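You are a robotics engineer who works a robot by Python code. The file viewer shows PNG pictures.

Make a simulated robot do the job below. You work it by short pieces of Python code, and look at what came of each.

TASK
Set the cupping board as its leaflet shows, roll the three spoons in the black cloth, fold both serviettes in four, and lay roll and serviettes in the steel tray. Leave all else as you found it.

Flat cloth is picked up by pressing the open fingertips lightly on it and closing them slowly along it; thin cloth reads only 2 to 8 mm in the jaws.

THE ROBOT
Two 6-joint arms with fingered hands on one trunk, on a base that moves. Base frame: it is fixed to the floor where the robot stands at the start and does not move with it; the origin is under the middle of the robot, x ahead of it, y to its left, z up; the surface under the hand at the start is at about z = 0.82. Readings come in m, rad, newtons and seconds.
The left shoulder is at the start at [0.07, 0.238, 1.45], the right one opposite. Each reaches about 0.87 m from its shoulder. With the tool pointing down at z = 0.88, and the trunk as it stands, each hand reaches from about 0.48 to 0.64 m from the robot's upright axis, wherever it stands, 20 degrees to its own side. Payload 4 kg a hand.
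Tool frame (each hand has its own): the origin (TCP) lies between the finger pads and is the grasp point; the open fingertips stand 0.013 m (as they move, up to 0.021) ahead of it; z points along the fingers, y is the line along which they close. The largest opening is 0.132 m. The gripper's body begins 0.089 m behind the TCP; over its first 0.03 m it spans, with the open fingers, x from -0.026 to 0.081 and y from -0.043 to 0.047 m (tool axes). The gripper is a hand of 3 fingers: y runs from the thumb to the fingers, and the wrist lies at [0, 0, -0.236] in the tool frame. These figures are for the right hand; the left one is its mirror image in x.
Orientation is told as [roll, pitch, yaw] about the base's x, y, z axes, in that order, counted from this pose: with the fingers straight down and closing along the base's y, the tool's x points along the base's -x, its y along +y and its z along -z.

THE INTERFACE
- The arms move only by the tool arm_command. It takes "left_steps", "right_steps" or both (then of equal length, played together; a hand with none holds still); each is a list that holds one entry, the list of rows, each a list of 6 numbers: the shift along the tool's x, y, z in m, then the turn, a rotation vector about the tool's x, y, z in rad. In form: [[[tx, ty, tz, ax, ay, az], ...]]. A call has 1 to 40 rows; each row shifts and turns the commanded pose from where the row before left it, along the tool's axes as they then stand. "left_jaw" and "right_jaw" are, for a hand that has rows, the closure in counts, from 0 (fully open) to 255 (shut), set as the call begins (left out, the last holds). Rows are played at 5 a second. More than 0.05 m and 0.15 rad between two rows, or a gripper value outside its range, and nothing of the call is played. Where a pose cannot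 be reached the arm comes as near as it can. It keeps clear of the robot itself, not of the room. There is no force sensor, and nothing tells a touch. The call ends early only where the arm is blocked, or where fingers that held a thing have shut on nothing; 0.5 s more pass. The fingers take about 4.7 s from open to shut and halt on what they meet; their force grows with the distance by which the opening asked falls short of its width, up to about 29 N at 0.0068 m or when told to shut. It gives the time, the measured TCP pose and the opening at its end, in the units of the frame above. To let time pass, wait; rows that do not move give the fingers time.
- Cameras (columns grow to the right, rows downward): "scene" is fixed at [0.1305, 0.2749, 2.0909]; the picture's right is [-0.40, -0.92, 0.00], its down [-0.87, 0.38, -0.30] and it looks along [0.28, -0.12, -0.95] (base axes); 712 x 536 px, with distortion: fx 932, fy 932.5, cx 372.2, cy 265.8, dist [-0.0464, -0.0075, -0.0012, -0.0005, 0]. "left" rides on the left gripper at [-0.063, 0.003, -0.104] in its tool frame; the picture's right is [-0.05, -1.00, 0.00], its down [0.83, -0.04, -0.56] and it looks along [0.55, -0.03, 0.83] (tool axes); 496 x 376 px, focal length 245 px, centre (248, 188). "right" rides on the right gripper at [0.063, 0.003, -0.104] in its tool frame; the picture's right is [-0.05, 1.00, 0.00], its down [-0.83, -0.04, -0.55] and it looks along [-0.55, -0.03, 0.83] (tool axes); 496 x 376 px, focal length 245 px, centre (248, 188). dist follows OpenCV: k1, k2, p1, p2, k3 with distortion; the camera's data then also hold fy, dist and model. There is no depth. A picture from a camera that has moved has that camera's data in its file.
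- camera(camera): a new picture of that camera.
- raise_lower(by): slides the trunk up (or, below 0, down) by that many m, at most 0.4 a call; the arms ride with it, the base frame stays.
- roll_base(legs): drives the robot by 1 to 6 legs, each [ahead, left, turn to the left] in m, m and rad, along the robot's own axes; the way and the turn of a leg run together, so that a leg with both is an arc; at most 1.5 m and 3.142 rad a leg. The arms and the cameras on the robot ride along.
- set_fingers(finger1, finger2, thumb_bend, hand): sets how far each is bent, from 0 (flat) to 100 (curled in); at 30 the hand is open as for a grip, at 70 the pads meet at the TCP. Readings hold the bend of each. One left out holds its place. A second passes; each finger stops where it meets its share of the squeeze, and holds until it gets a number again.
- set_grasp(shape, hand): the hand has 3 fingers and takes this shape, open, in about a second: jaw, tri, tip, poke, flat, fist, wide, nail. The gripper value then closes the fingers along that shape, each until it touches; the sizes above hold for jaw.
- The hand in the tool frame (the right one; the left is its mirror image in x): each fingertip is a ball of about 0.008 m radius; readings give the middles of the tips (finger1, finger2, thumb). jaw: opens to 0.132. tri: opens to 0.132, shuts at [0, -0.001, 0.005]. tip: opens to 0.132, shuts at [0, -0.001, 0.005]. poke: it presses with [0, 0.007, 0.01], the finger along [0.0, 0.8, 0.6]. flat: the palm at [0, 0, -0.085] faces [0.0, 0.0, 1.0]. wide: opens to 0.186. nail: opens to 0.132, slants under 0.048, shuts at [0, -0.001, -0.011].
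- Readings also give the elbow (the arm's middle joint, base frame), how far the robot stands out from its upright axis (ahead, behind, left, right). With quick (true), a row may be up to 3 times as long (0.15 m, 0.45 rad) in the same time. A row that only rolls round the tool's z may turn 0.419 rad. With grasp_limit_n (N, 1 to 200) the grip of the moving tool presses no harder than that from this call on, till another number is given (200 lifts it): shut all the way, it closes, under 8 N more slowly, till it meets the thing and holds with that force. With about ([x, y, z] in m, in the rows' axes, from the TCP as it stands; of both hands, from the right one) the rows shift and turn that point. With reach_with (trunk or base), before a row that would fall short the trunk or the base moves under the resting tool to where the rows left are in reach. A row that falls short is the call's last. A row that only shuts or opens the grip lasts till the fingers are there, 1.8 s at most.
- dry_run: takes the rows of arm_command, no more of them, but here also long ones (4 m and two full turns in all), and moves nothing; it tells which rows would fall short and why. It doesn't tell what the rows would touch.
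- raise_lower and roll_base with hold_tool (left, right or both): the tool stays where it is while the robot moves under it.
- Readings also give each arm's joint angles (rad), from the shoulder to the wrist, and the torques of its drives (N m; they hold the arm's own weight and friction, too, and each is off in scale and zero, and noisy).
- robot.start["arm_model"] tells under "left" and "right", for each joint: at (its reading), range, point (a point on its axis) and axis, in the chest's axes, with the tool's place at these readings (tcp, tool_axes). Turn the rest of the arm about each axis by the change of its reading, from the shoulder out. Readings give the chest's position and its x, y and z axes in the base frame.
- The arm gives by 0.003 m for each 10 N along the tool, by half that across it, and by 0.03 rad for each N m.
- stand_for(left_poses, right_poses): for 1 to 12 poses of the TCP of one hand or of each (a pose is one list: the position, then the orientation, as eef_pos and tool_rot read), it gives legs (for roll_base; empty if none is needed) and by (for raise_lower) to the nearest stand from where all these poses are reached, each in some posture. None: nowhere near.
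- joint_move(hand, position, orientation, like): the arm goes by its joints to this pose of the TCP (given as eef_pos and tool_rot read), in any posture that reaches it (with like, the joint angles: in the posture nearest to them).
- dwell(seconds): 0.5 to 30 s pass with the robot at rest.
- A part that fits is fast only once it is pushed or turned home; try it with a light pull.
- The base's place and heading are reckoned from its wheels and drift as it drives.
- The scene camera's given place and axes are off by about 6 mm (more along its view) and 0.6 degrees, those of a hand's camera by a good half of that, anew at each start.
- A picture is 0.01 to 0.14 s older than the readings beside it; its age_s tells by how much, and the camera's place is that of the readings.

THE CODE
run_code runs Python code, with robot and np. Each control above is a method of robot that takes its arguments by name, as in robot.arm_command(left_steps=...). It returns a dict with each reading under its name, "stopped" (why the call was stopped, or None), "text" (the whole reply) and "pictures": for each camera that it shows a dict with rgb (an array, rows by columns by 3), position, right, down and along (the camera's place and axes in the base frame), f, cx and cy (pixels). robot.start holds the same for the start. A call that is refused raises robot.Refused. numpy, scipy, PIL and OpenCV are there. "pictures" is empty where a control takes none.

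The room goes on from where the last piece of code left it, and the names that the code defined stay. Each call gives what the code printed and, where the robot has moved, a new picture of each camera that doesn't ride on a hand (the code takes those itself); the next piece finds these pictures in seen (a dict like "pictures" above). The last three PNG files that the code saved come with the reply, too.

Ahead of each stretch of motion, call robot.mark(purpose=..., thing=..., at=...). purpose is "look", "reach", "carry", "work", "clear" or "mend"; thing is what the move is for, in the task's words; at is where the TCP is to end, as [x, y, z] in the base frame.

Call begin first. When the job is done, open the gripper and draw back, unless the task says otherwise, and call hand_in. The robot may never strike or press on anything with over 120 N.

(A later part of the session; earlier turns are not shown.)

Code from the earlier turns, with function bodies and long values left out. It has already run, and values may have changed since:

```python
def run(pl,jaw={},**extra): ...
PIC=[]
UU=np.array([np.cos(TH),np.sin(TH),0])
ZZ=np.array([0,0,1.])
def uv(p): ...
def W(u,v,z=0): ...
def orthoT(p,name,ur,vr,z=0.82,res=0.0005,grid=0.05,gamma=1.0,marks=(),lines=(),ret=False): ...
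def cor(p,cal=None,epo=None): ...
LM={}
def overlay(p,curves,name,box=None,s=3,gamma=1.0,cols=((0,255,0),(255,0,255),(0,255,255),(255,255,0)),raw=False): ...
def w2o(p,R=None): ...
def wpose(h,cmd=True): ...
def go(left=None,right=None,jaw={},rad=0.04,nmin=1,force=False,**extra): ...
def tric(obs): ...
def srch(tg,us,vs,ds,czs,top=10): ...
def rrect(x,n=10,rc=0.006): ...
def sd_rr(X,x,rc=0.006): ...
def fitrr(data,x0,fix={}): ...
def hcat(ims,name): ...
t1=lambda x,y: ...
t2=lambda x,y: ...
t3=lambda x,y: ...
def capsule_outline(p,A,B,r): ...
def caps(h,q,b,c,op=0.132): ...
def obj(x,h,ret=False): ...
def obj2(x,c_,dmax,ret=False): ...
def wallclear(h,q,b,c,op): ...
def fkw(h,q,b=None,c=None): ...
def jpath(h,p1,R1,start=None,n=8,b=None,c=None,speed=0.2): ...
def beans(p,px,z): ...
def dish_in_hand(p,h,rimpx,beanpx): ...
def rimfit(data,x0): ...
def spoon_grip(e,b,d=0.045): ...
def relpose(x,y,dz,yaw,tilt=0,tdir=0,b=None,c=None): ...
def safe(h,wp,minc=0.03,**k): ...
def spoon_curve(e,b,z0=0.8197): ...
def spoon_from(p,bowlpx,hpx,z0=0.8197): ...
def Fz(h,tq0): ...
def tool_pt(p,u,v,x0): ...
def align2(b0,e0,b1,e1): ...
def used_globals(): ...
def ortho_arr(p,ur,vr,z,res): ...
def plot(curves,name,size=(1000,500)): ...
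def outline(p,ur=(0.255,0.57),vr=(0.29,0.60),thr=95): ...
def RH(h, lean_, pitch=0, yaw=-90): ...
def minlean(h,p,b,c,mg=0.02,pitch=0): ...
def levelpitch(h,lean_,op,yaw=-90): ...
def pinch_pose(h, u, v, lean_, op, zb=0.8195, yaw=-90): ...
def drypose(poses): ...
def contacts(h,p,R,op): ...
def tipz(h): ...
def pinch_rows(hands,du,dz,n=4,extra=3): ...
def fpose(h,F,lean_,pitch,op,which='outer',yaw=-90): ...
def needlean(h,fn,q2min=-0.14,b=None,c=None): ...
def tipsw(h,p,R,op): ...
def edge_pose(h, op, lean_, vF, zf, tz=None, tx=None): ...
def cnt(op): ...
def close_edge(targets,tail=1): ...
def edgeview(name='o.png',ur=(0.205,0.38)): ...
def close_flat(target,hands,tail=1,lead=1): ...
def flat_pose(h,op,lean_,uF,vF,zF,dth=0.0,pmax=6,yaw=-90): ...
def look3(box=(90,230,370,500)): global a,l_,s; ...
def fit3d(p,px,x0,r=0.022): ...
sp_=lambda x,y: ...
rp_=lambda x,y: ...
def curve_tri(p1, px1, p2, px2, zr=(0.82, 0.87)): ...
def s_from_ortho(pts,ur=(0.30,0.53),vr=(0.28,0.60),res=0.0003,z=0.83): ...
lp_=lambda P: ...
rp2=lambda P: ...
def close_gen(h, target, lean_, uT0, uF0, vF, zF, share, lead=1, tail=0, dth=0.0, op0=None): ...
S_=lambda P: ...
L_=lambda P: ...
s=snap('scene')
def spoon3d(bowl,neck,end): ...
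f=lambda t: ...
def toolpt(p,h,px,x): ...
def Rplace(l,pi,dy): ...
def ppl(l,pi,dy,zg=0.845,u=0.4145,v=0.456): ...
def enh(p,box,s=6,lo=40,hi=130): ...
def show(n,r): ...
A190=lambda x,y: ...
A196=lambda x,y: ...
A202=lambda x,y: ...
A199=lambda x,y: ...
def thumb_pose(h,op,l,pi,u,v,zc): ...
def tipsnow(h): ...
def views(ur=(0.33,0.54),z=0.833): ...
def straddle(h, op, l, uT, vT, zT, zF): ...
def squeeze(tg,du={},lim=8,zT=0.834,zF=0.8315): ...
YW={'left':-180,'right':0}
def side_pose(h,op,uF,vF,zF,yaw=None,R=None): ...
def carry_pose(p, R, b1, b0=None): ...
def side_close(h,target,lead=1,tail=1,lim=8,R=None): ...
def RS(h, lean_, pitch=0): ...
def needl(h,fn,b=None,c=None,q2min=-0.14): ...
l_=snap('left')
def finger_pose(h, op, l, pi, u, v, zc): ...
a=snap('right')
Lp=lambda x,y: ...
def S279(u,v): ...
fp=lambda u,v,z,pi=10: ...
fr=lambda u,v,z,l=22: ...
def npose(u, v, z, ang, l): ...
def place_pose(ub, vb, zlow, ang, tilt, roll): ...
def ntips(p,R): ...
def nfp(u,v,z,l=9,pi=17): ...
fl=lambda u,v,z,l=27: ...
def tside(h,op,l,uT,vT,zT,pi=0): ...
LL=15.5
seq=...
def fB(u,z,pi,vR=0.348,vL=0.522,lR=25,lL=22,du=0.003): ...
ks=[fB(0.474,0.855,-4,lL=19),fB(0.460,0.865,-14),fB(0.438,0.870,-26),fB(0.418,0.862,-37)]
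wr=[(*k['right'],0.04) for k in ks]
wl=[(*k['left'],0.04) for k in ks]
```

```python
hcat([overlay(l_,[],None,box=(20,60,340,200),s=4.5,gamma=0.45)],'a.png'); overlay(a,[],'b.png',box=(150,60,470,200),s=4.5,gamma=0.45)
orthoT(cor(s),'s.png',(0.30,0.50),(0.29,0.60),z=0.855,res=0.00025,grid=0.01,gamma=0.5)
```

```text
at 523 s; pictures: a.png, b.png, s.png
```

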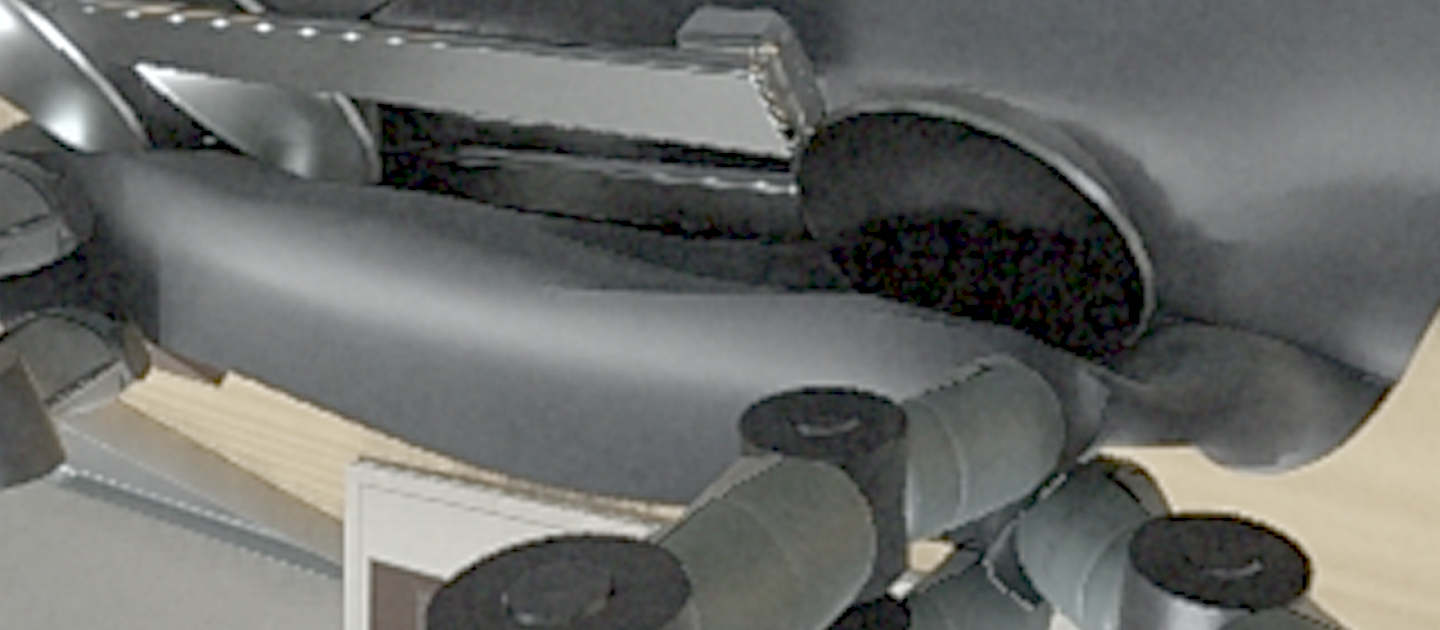

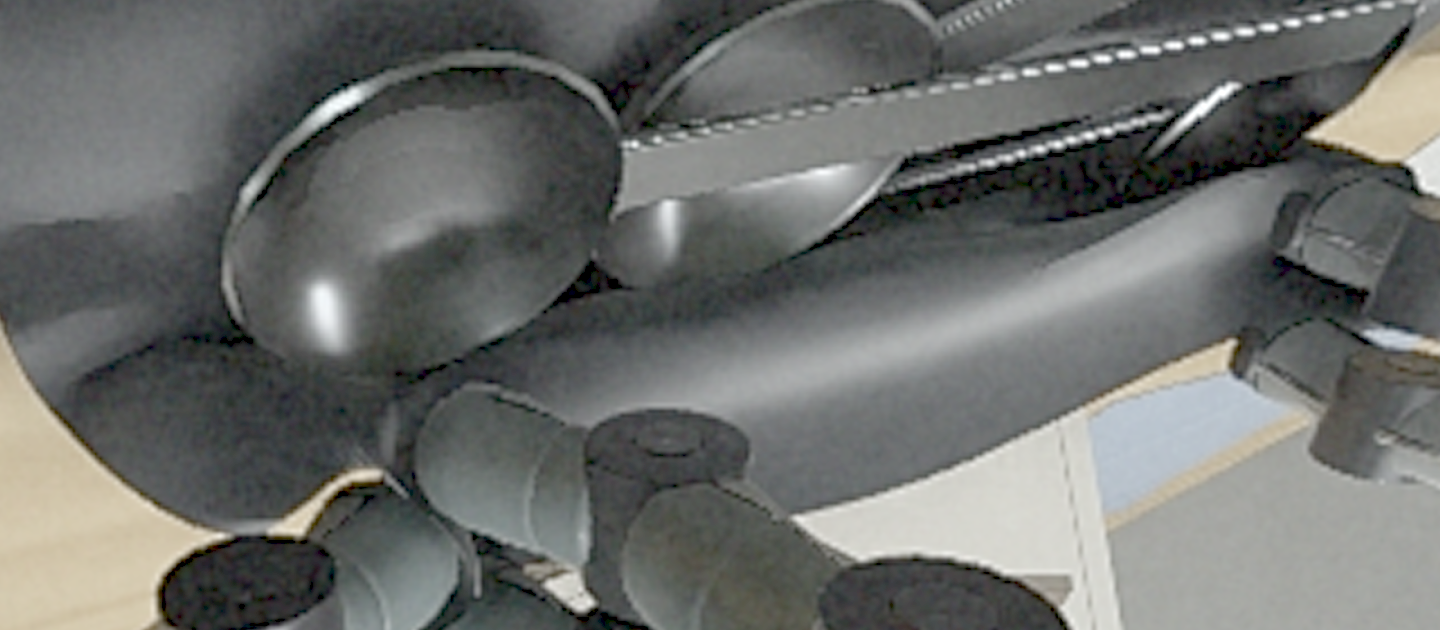

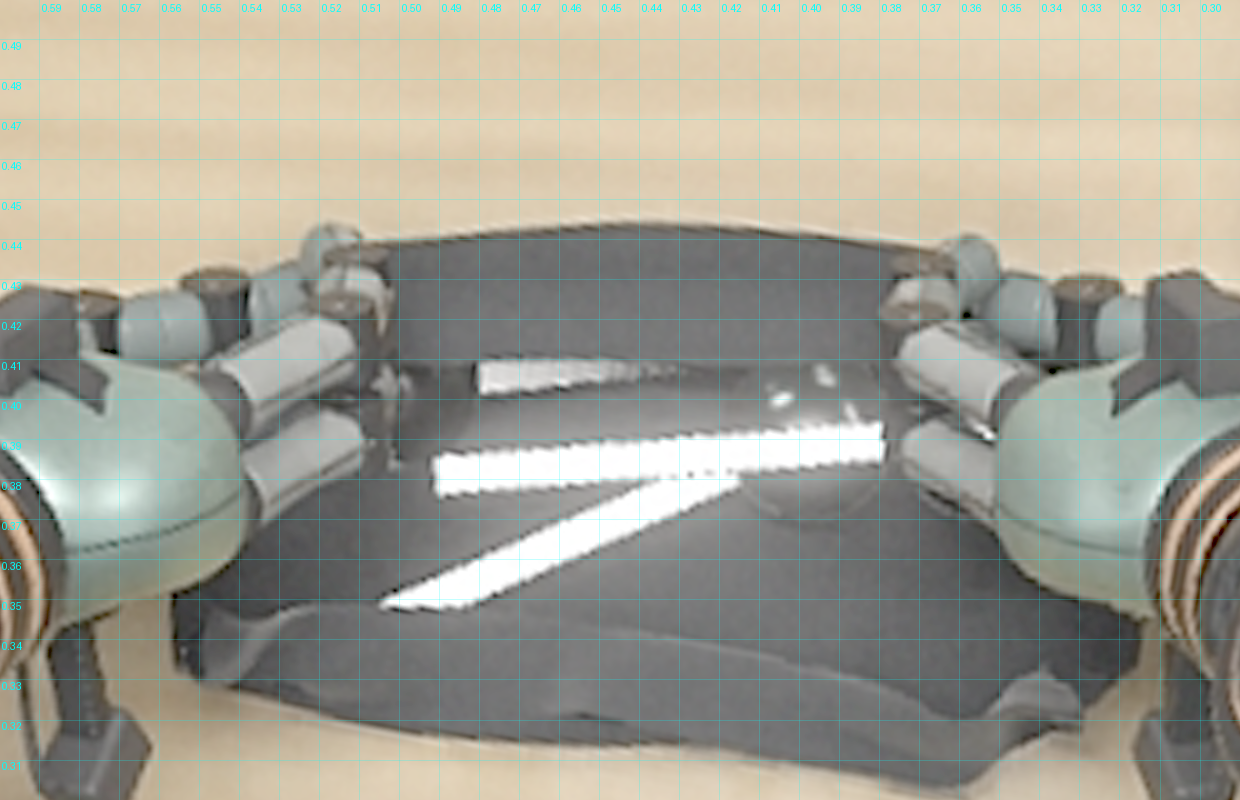

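```python
k=fB(0.402,0.857,-50,vR=0.346,vL=0.525,lR=26,lL=23)
for h in k:
    p,R=k[h]; sx=1 if h=='right' else -1
    c=[p+R@np.array([sx*0.081,y,z]) for y in (-0.013,0.016) for z in (-0.089,-0.119)]
    print(h,[np.round([*uv(x),x[2]],3) for x in c])
safe('right',[(*k['right'],0.02)],op=0.01); safe('left',[(*k['left'],0.02)],op=0.01)
r=go(left=[(*k['left'],0.02)],right=[(*k['right'],0.02)])
print(tipsnow('left'),tipsnow('right'))
look3((90,230,370,500))
```

```text
right [array([0.293, 0.295, 0.843]), array([0.272, 0.282, 0.86 ]), array([0.283, 0.321, 0.851]), array([0.263, 0.308, 0.868])]
left [array([0.294, 0.572, 0.844]), array([0.273, 0.583, 0.862]), array([0.285, 0.545, 0.852]), array([0.264, 0.557, 0.869])]
right rows 5 margin 0.03 leaflet (0.155, 'f1', [0.415, 0.348])
left rows 5 margin 0.04 leaflet (0.122, 'f2', [0.418, 0.522])
  left at [0.4928 0.4598 0.8574] err mm [-0.7 -1.1  0.4] deg 0.32 open 0.0 bend [70.0, 70.0, 70.0] cz 1.4794
  right at [0.4606 0.2854 0.8566] err mm [-0.7  0.6 -0.4] deg 0.29 open 0.0011 bend [71.0, 71.0, 72.0] cz 1.4794
[(np.float64(0.4006), np.float64(0.5158), np.float64(0.8457)), (np.float64(0.4146), np.float64(0.5168), np.float64(0.8644)), (np.float64(0.4099), np.float64(0.5279), np.float64(0.8537))] [(np.float64(0.3941), np.float64(0.354), np.float64(0.8476)), (np.float64(0.4105), np.float64(0.3534), np.float64(0.8654)), (np.float64(0.4061), np.float64(0.3412), np.float64(0.8546))]
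pic right 355
pic left 356
pic scene 357
at 529 s; pictures: scene, a.png, s.png
```

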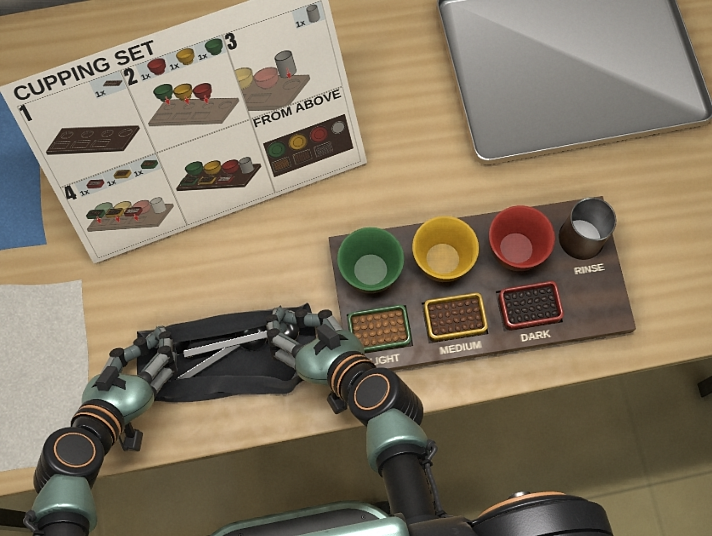

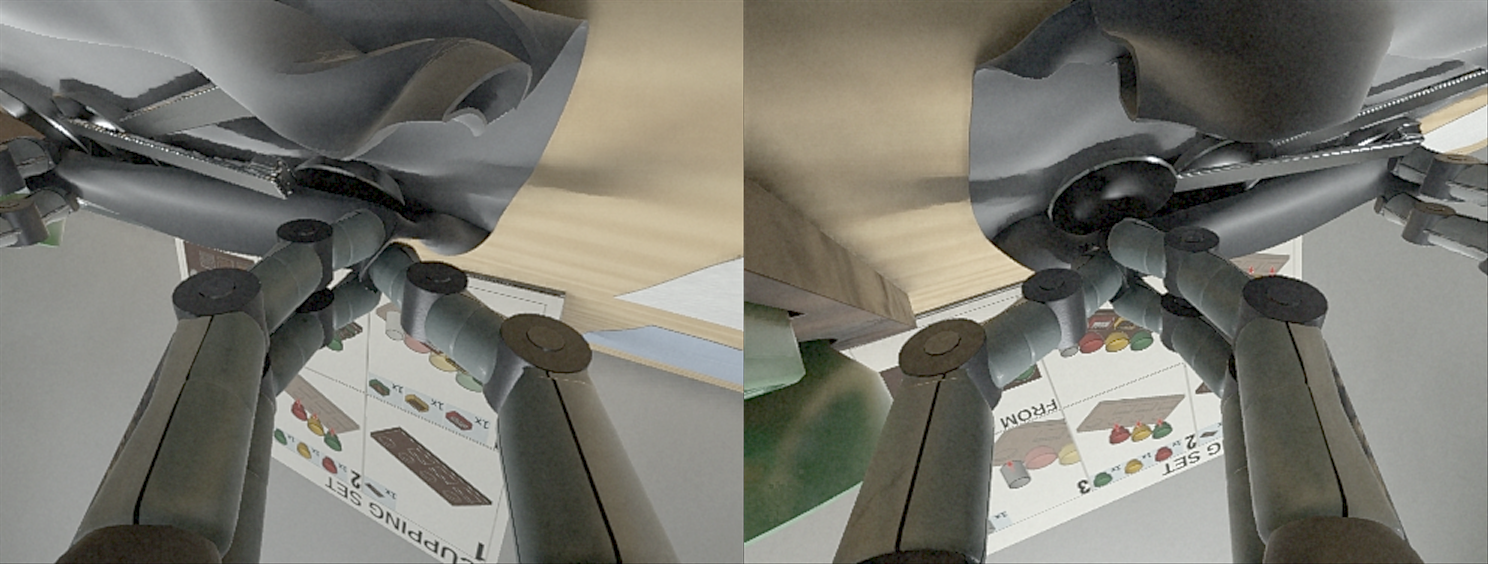

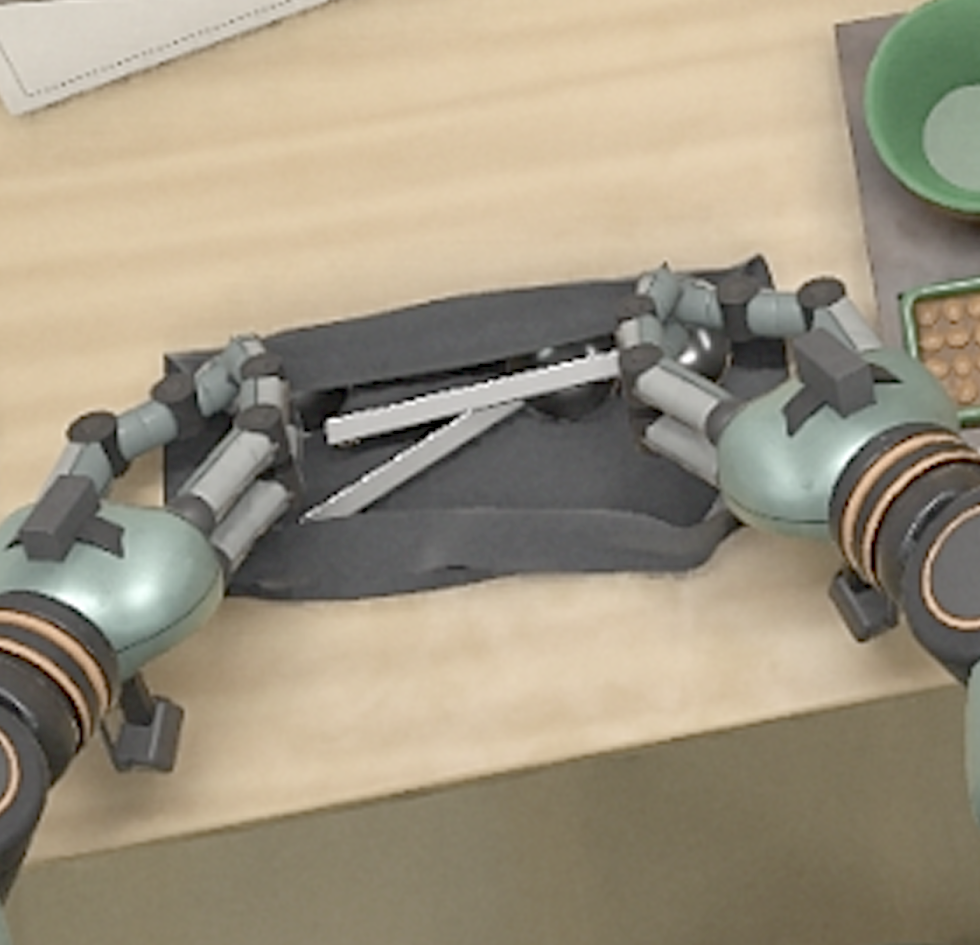

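```python
orthoT(cor(s),'s.png',(0.30,0.48),(0.29,0.60),z=0.835,res=0.00025,grid=0.01,gamma=0.5)
overlay(l_,[],'a.png',box=(0,0,400,200),s=3.8,gamma=0.45); overlay(a,[],'b.png',box=(96,0,496,200),s=3.8,gamma=0.45)
```

```text
at 529 s; pictures: s.png, a.png, b.png
```

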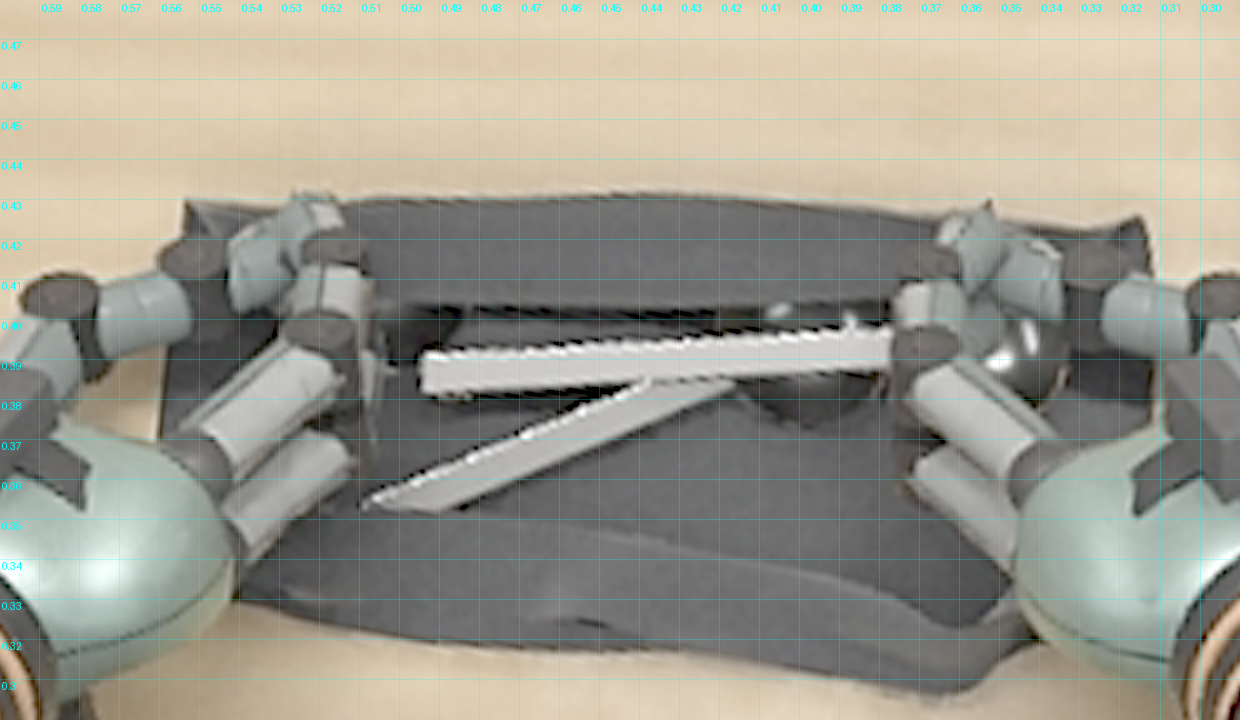

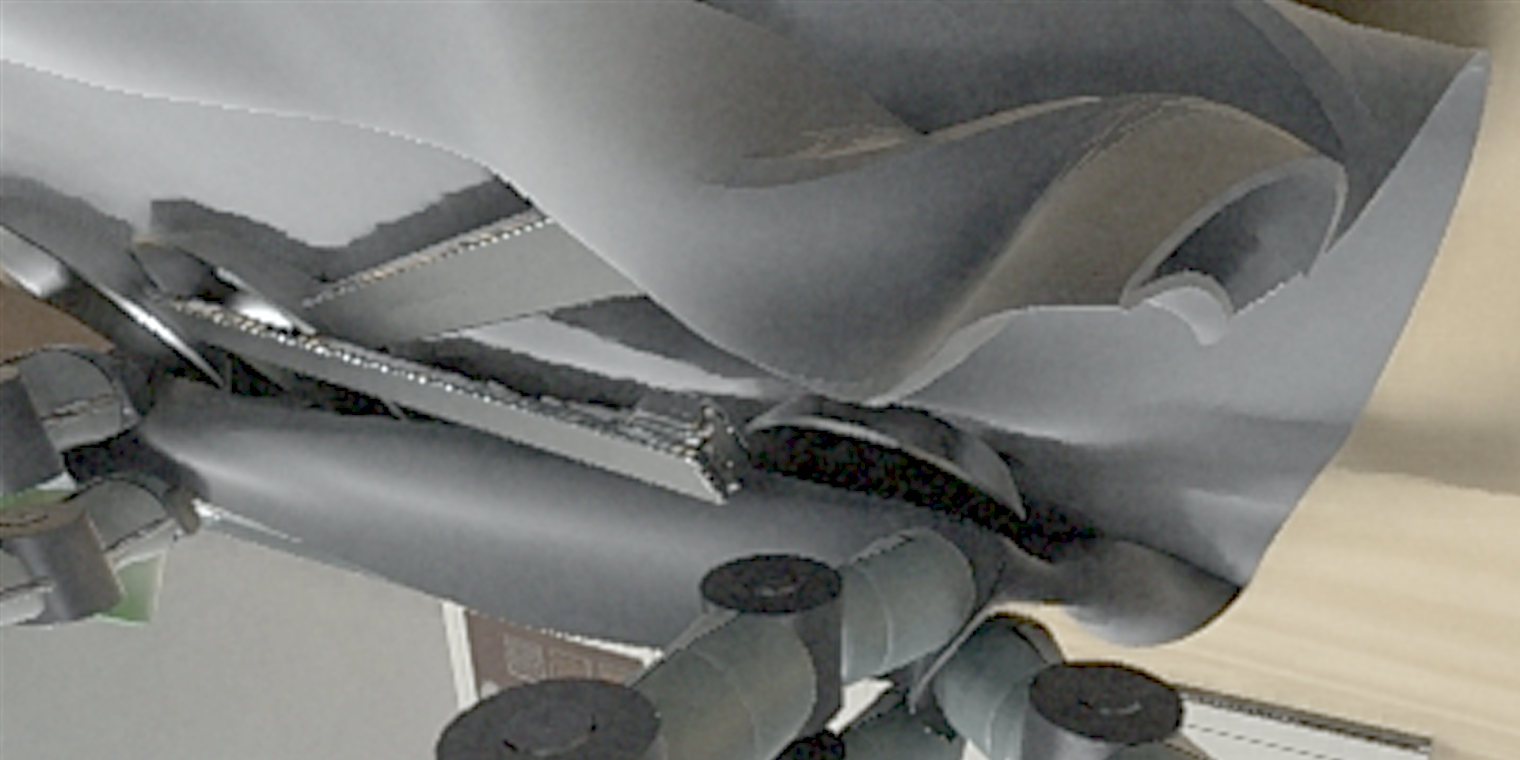

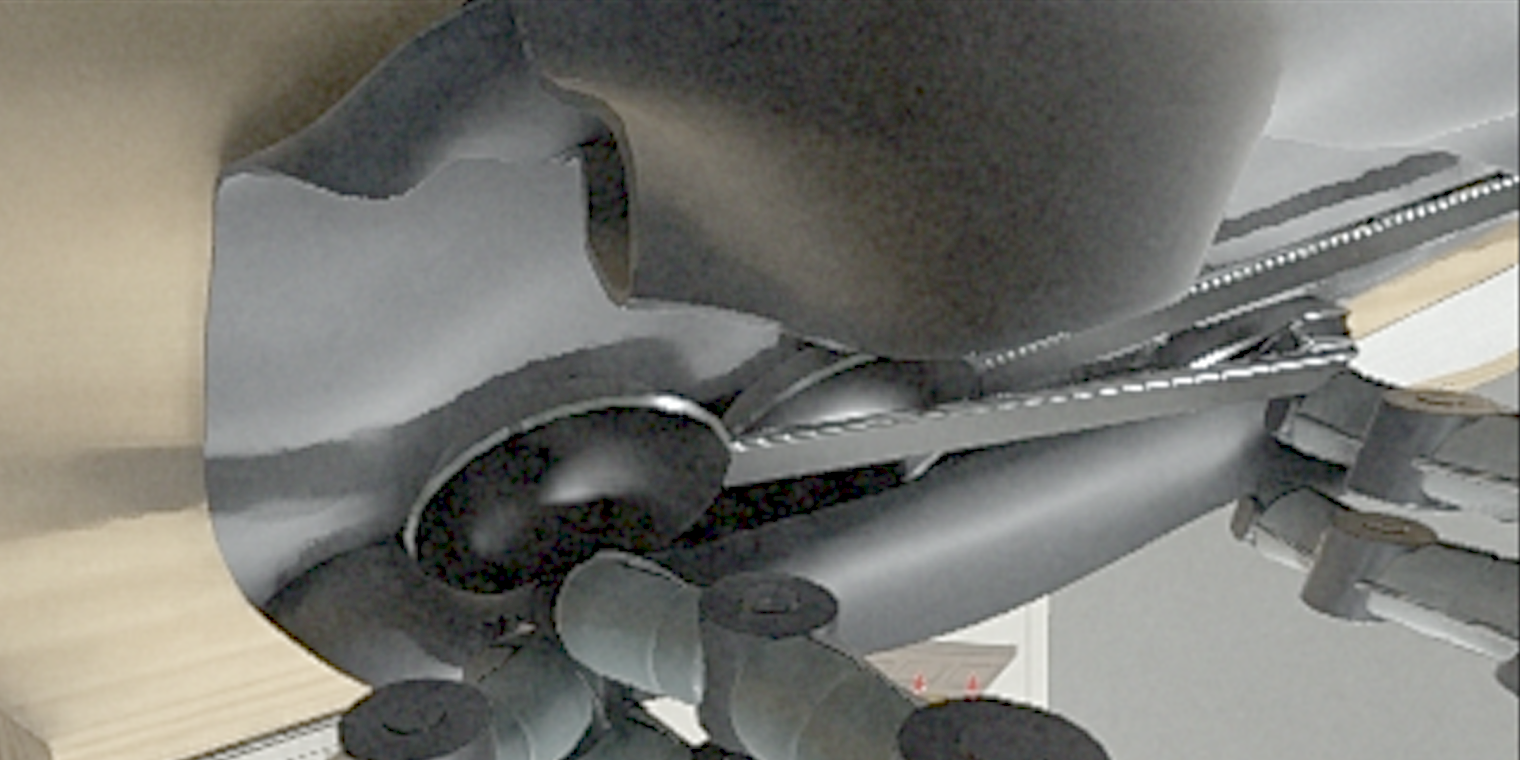

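```python
k=fB(0.392,0.858,-50,vR=0.344,vL=0.527,lR=26,lL=23)
robot.mark(purpose="clear",thing="black cloth, far flap",at=[float(x) for x in w2o(k['right'][0])])
r=go(left=[(*k['left'],0.012)],right=[(*k['right'],0.012)],jaw={'left':cnt(0.024),'right':cnt(0.024)},nmin=6)
look3((90,230,370,500))
```

```text
left at [0.4843 0.4637 0.8583] err mm [ 0.3 -0.8  0.3] deg 0.32 open 0.0249 bend [63.0, 63.0, 62.0] cz 1.4795
  right at [0.4509 0.2843 0.8584] err mm [-0.2 -0.2  0.4] deg 0.30 open 0.0224 bend [63.0, 63.0, 63.0] cz 1.4795
pic right 358
pic left 359
pic scene 360
at 531 s; pictures: scene, a.png, s.png
```

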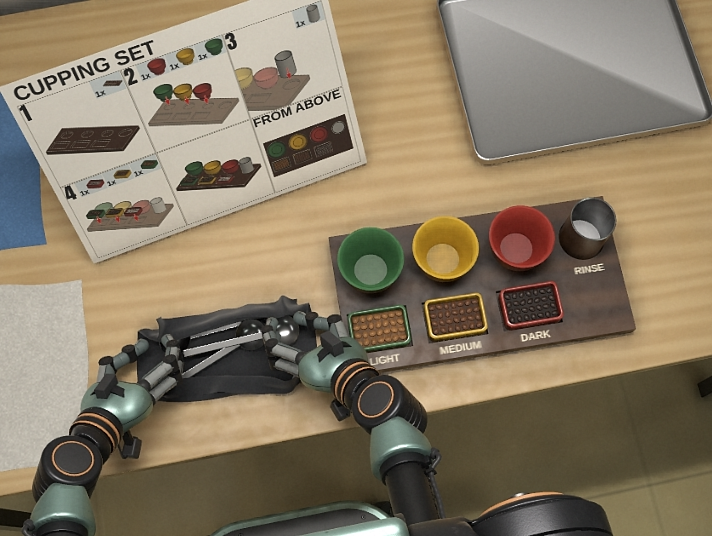

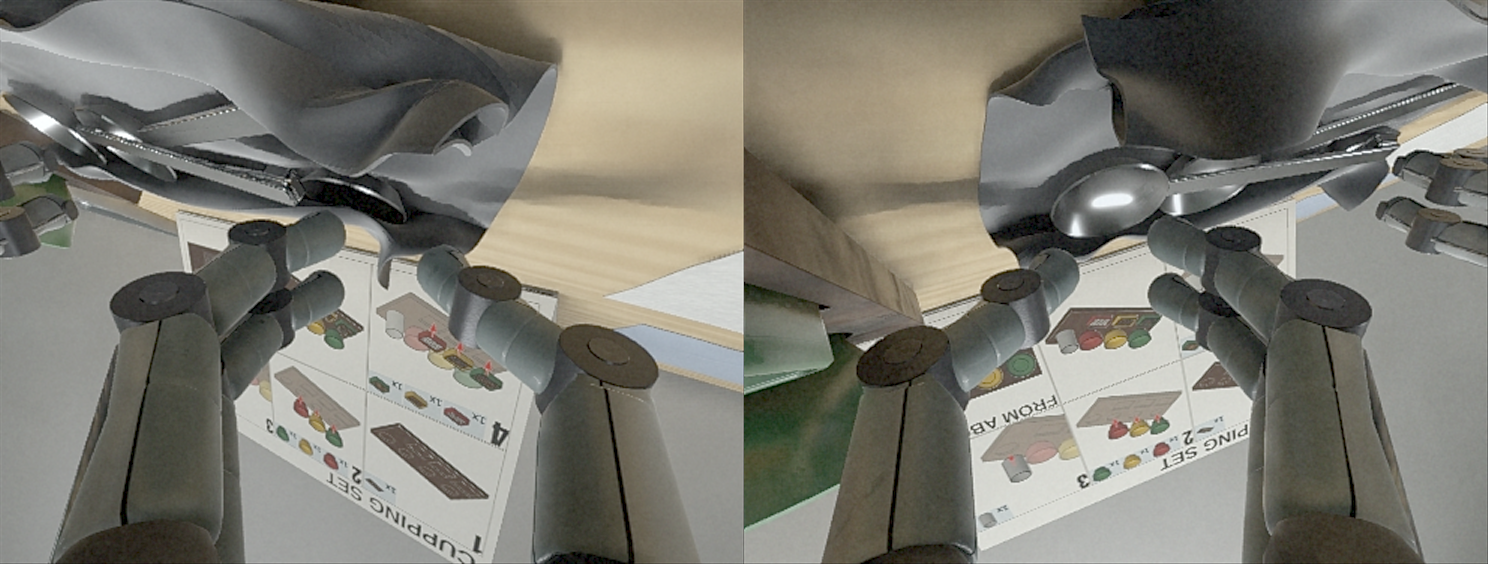

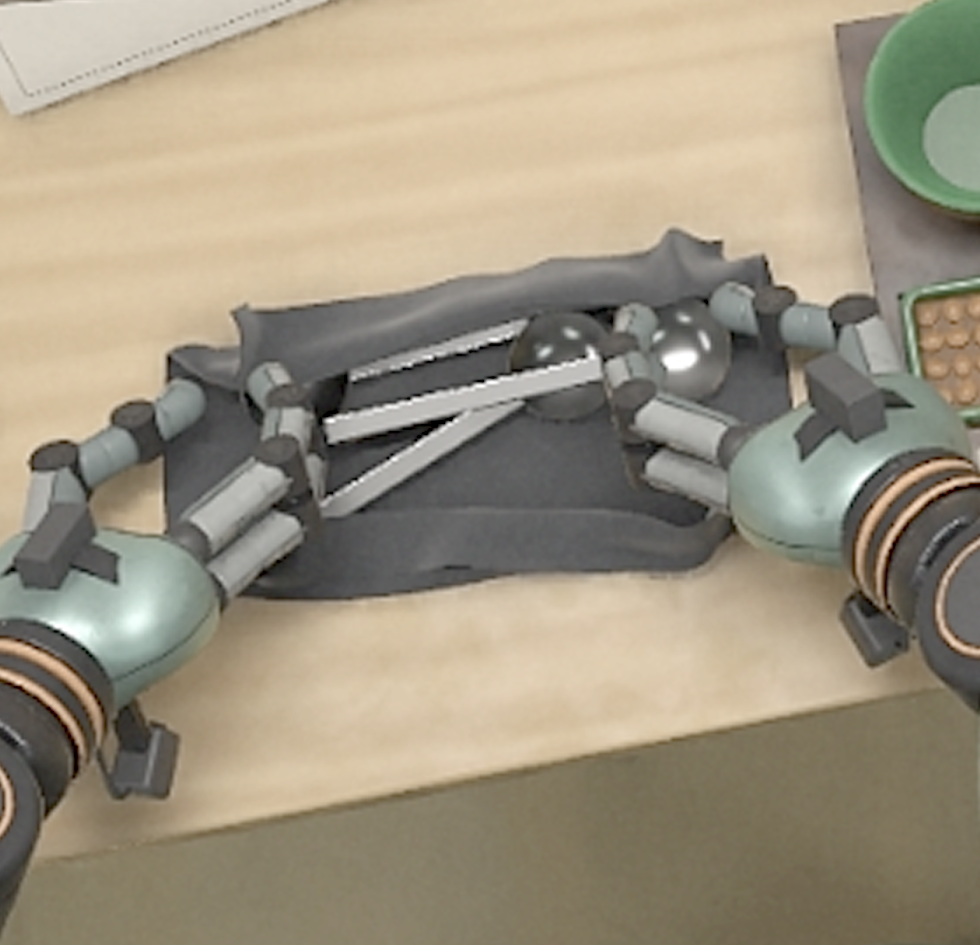

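```python
OPS=0.03
fs=lambda h,u,v,z,l,pi=14:finger_pose(h,OPS,l,pi,u,v,z)
for h,v in (('right',0.355),('left',0.505)):
    print(h,[needl(h,lambda l:fs(h,u,v,z,l,pi)) for u,z,pi in ((0.465,0.83,14),(0.37,0.85,14),(0.37,0.85,5))])
LS={'right':24,'left':23}
wp={}
for h,v in (('right',0.355),('left',0.505)):
    p0,R0_=wpose(h); p2,R2=fs(h,0.462,v,0.872,LS[h])
    wp[h]=[(p0+0.028*ZZ-0.004*UU,RS(h,25,-42),0.08),(p2,R2,0.1)]
    safe(h,wp[h],op=0.03,rad=0.02)
robot.mark(purpose="mend",thing="black cloth, far flap",at=[float(x) for x in w2o(fs('right',0.46,0.355,0.83,24)[0])])
r=go(left=wp['left'],right=wp['right'],jaw={'left':cnt(OPS),'right':cnt(OPS)},rad=0.02)
look3((90,230,370,500))
```

```text
right [22.0, 28.0, 29.5]
left [20.5, 26.5, 28.0]
right rows 20 margin -0.13 leaflet (0.088, 'f1', [0.442, 0.364])
Traceback (most recent call last):
  File "code287", line 10, in <module>
    safe(h,wp[h],op=0.03,rad=0.02)
    ~~~~^^^^^^^^^^^^^^^^^^^^^^^^^^
  File "code90", line 21, in safe
    print(h,'rows',len(seq),'margin %.2f'%mg,'leaflet',min(cl)); assert min(cl)[0]>=minc and mg>0
                                                                        ^^^^^^^^^^^^^^^^^^^^^^^^^
AssertionError
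at 531 s; pictures: none, as the robot has not moved
```

```python
def RY(h,yaw,l,pi): return RH(h,l,pi,yaw)
def ywp(h,pA,pB,A,B,n=4,v=0.1,arc=0.0):
    out=[]
    for t in np.linspace(0,1,n+1)[1:]:
        x=np.array(A)*(1-t)+np.array(B)*t; out.append((pA*(1-t)+pB*t+ZZ*arc*np.sin(np.pi*t),RY(h,*x),v))
    return out
wp={}
for h,v in (('right',0.355),('left',0.505)):
    p0,R0_=wpose(h); p2,R2=fs(h,0.462,v,0.872,LS[h]); p1=p0+0.028*ZZ-0.004*UU; l0=27 if h=='right' else 24
    wp[h]=[(p1,RS(h,l0,-42),0.08)]+ywp(h,p1,p2,(YW[h],l0,-42),(-90,LS[h],14))
    safe(h,wp[h],op=0.03,rad=0.02)
robot.mark(purpose="mend",thing="black cloth, far flap",at=[float(x) for x in w2o(fs('right',0.46,0.355,0.83,24)[0])])
r=go(left=wp['left'],right=wp['right'],jaw={'left':cnt(OPS),'right':cnt(OPS)},rad=0.02)
look3((90,230,370,500))
```

```text
right rows 21 margin 0.00 leaflet (0.088, 'f1', [0.442, 0.364])
left rows 21 margin 0.02 leaflet (0.058, 'f1', [0.442, 0.496])
  left at [0.5253 0.4255 0.8864] err mm [ 0.1 -0.7 -0.2] deg 0.07 open 0.0306 bend [61.0, 61.0, 61.0] cz 1.4794
  right at [0.504  0.2954 0.8864] err mm [ 0.4 -0.6 -0.3] deg 0.29 open 0.0282 bend [61.0, 61.0, 62.0] cz 1.4794
pic right 361
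pic left 362
pic scene 363
at 536 s; pictures: scene, a.png, s.png
```

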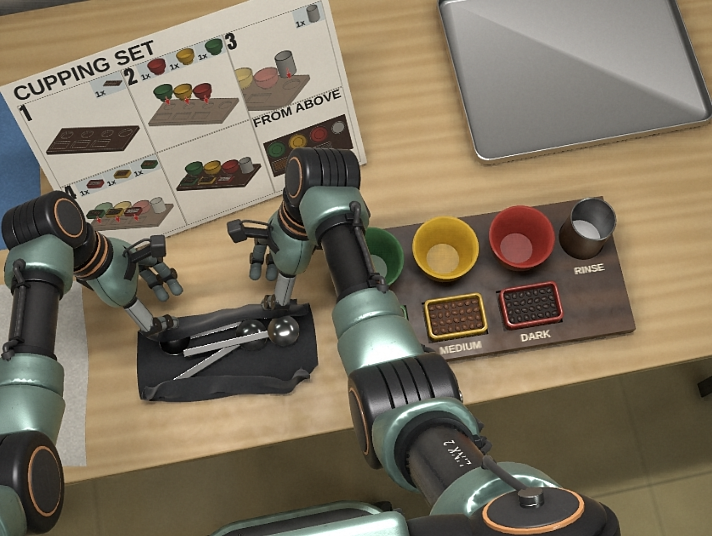

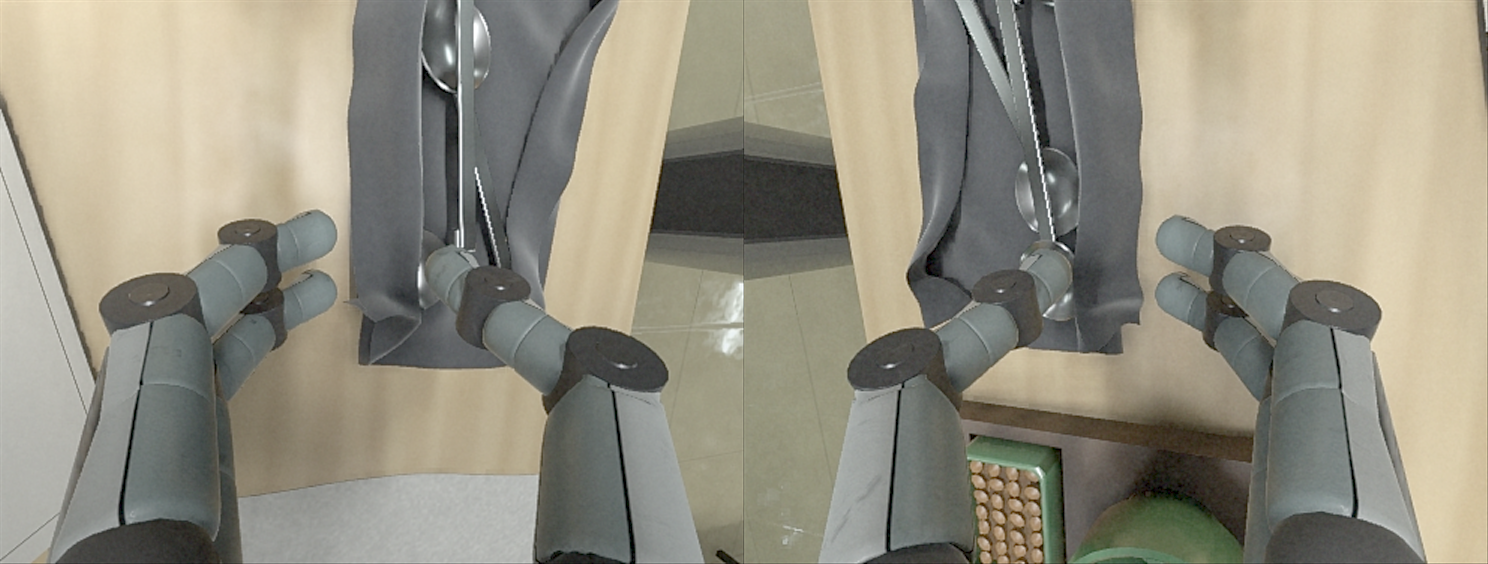

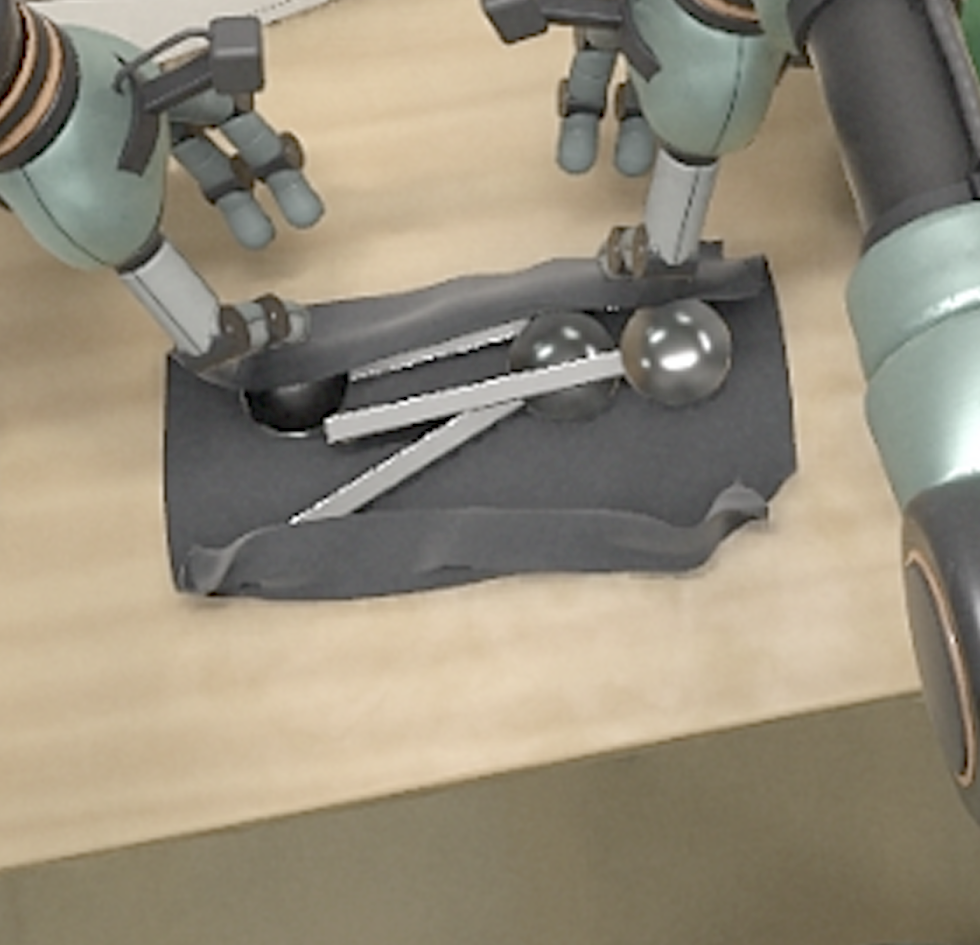

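```python
sc=lambda pts:np.array(pts,float)/3.5+[90,230]
edge_s=sc([(250,308),(310,304),(400,292),(440,283),(470,275),(510,272),(550,259),(600,257),(660,250),(722,241)])
fold_s=sc([(245,388),(300,378),(350,368),(420,345),(480,326),(530,313),(600,308),(680,302),(740,298)])
eL=np.array([(355,10),(352,60),(349,120),(351,170),(351,230),(353,285)])/1.5
eR=(np.array([(1133,10),(1137,60),(1142,115),(1137,160),(1138,230),(1140,285)])-[744,0])/1.5
fL=np.array([(423,10),(422,60),(421,120),(422,170),(422,230),(418,280)])/1.5
fR=(np.array([(1056,10),(1061,60),(1067,115),(1074,160),(1077,230),(1076,285)])-[744,0])/1.5
print(curve_tri(l_,eL,s,edge_s)); print(curve_tri(a,eR,s,edge_s)); print(curve_tri(l_,fL,s,fold_s)); print(curve_tri(a,fR,s,fold_s))
hcat([overlay(l_,[],None,box=(215,0,400,260),s=3.8,gamma=0.45),overlay(a,[],None,box=(100,0,285,260),s=3.8,gamma=0.45)],'a.png')
```

```text
[[0.4416 0.3887 0.824  0.    ]
 [0.442  0.4085 0.823  0.1   ]
 [0.4425 0.434  0.823  0.1   ]
 [0.4409 0.4563 0.824  0.    ]
 [0.4409 0.4842 0.8285 0.1   ]
 [0.4408 0.5092 0.837  0.1   ]]
[[0.4413 0.4754 0.8255 0.    ]
 [0.4416 0.456  0.822  0.    ]
 [0.4431 0.4317 0.822  0.1   ]
 [0.4407 0.4108 0.826  0.1   ]
 [0.4397 0.3777 0.825  0.1   ]
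 [0.4389 0.3493 0.8215 0.    ]]
[[0.4161 0.3919 0.8405 0.1   ]
 [0.4165 0.4122 0.844  0.1   ]
 [0.4148 0.4354 0.843  0.1   ]
 [0.4123 0.4559 0.842  0.    ]
 [0.4093 0.4826 0.8395 0.1   ]
 [0.4093 0.5065 0.839  0.1   ]]
[[0.4103 0.474  0.84   0.    ]
 [0.4124 0.4525 0.8435 0.1   ]
 [0.4145 0.4293 0.846  0.1   ]
 [0.4162 0.4104 0.8455 0.1   ]
 [0.4141 0.3794 0.842  0.1   ]
 [0.4113 0.3529 0.841  0.1   ]]
at 536 s; pictures: a.png
```

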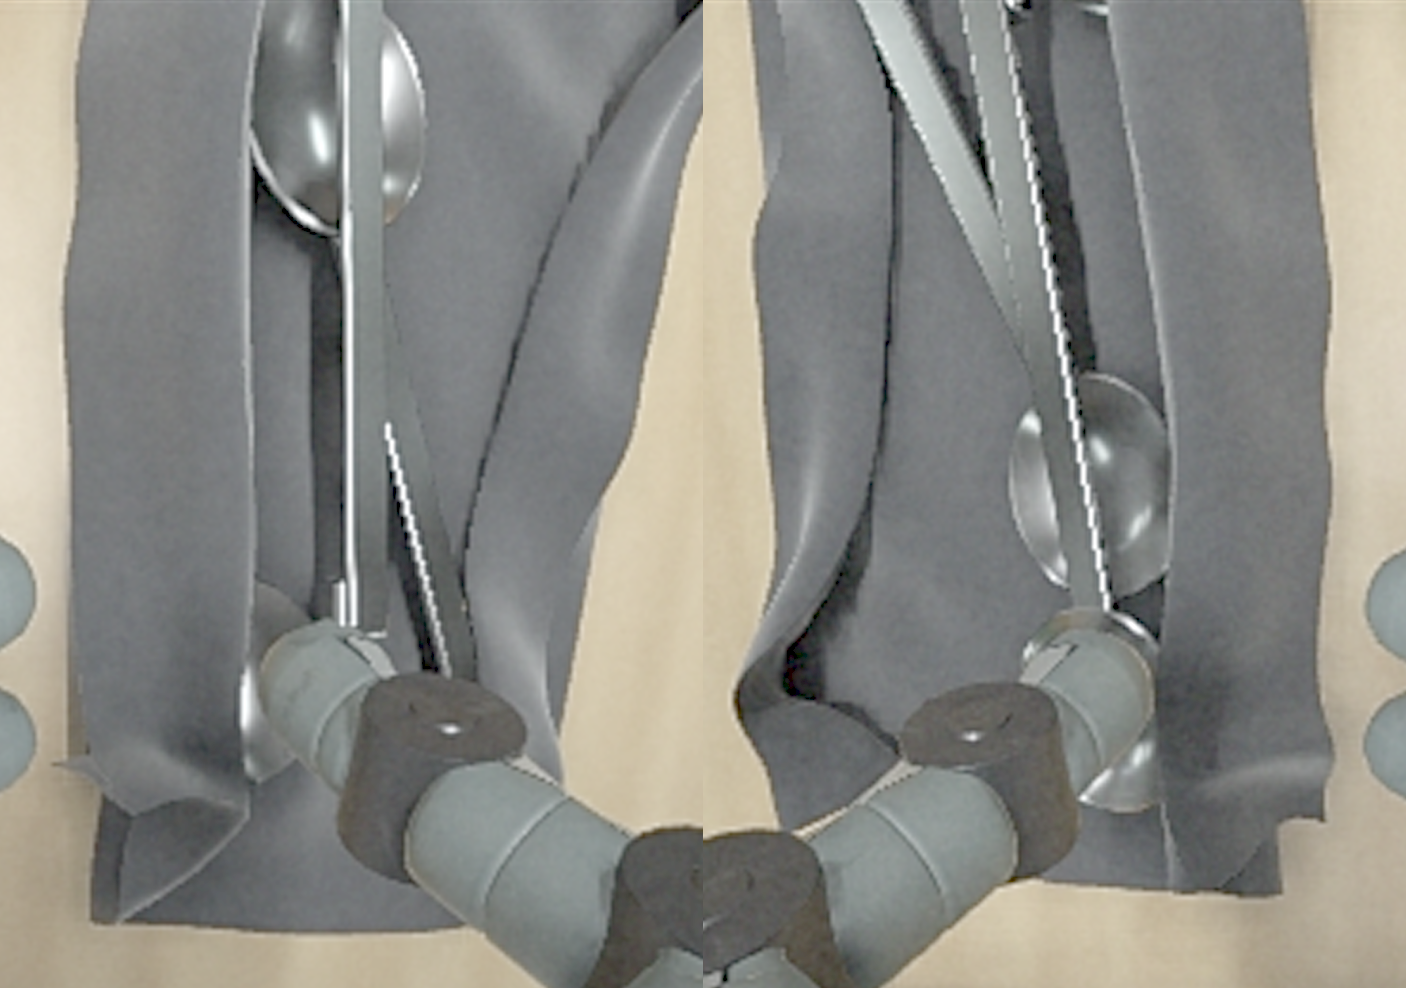

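```python
s2=PIC[360]
show('L crest',tric([(s2,*sc([(244,305)])[0]),(l_,215+55/3.8,765/3.8)]))
show('L corner',tric([(s2,*sc([(232,316)])[0]),(l_,215+130/3.8,815/3.8)]))
show('R crest',tric([(s2,*sc([(673,229)])[0]),(a,100+(1335-703)/3.8,762/3.8)]))
show('R corner',tric([(s2,*sc([(722,241)])[0]),(a,100+(1324-703)/3.8,820/3.8)]))
hcat([overlay(l_,[],None,box=(220,170,300,250),s=9,gamma=0.45),overlay(a,[],None,box=(205,170,285,250),s=9,gamma=0.45)],'a.png')
hcat([overlay(s2,[],None,box=(130,305,190,365),s=12,gamma=0.5),overlay(s2,[],None,box=(260,285,320,345),s=12,gamma=0.5)],'s.png')
hcat([overlay(PIC[359],[],None,box=(180,110,330,210),s=5,gamma=0.45),overlay(PIC[358],[],None,box=(150,110,300,210),s=5,gamma=0.45)],'b.png')
```

```text
L crest [0.4442 0.5191] 0.8337 [0.001 0.001]
L corner [0.4348 0.5218] 0.8542 [0.0001 0.0001]
R crest [0.4429 0.346 ] 0.8373 [0.0015 0.0015]
R corner [0.4379 0.3291] 0.8229 [0.0002 0.0002]
at 536 s; pictures: a.png, s.png, b.png
```

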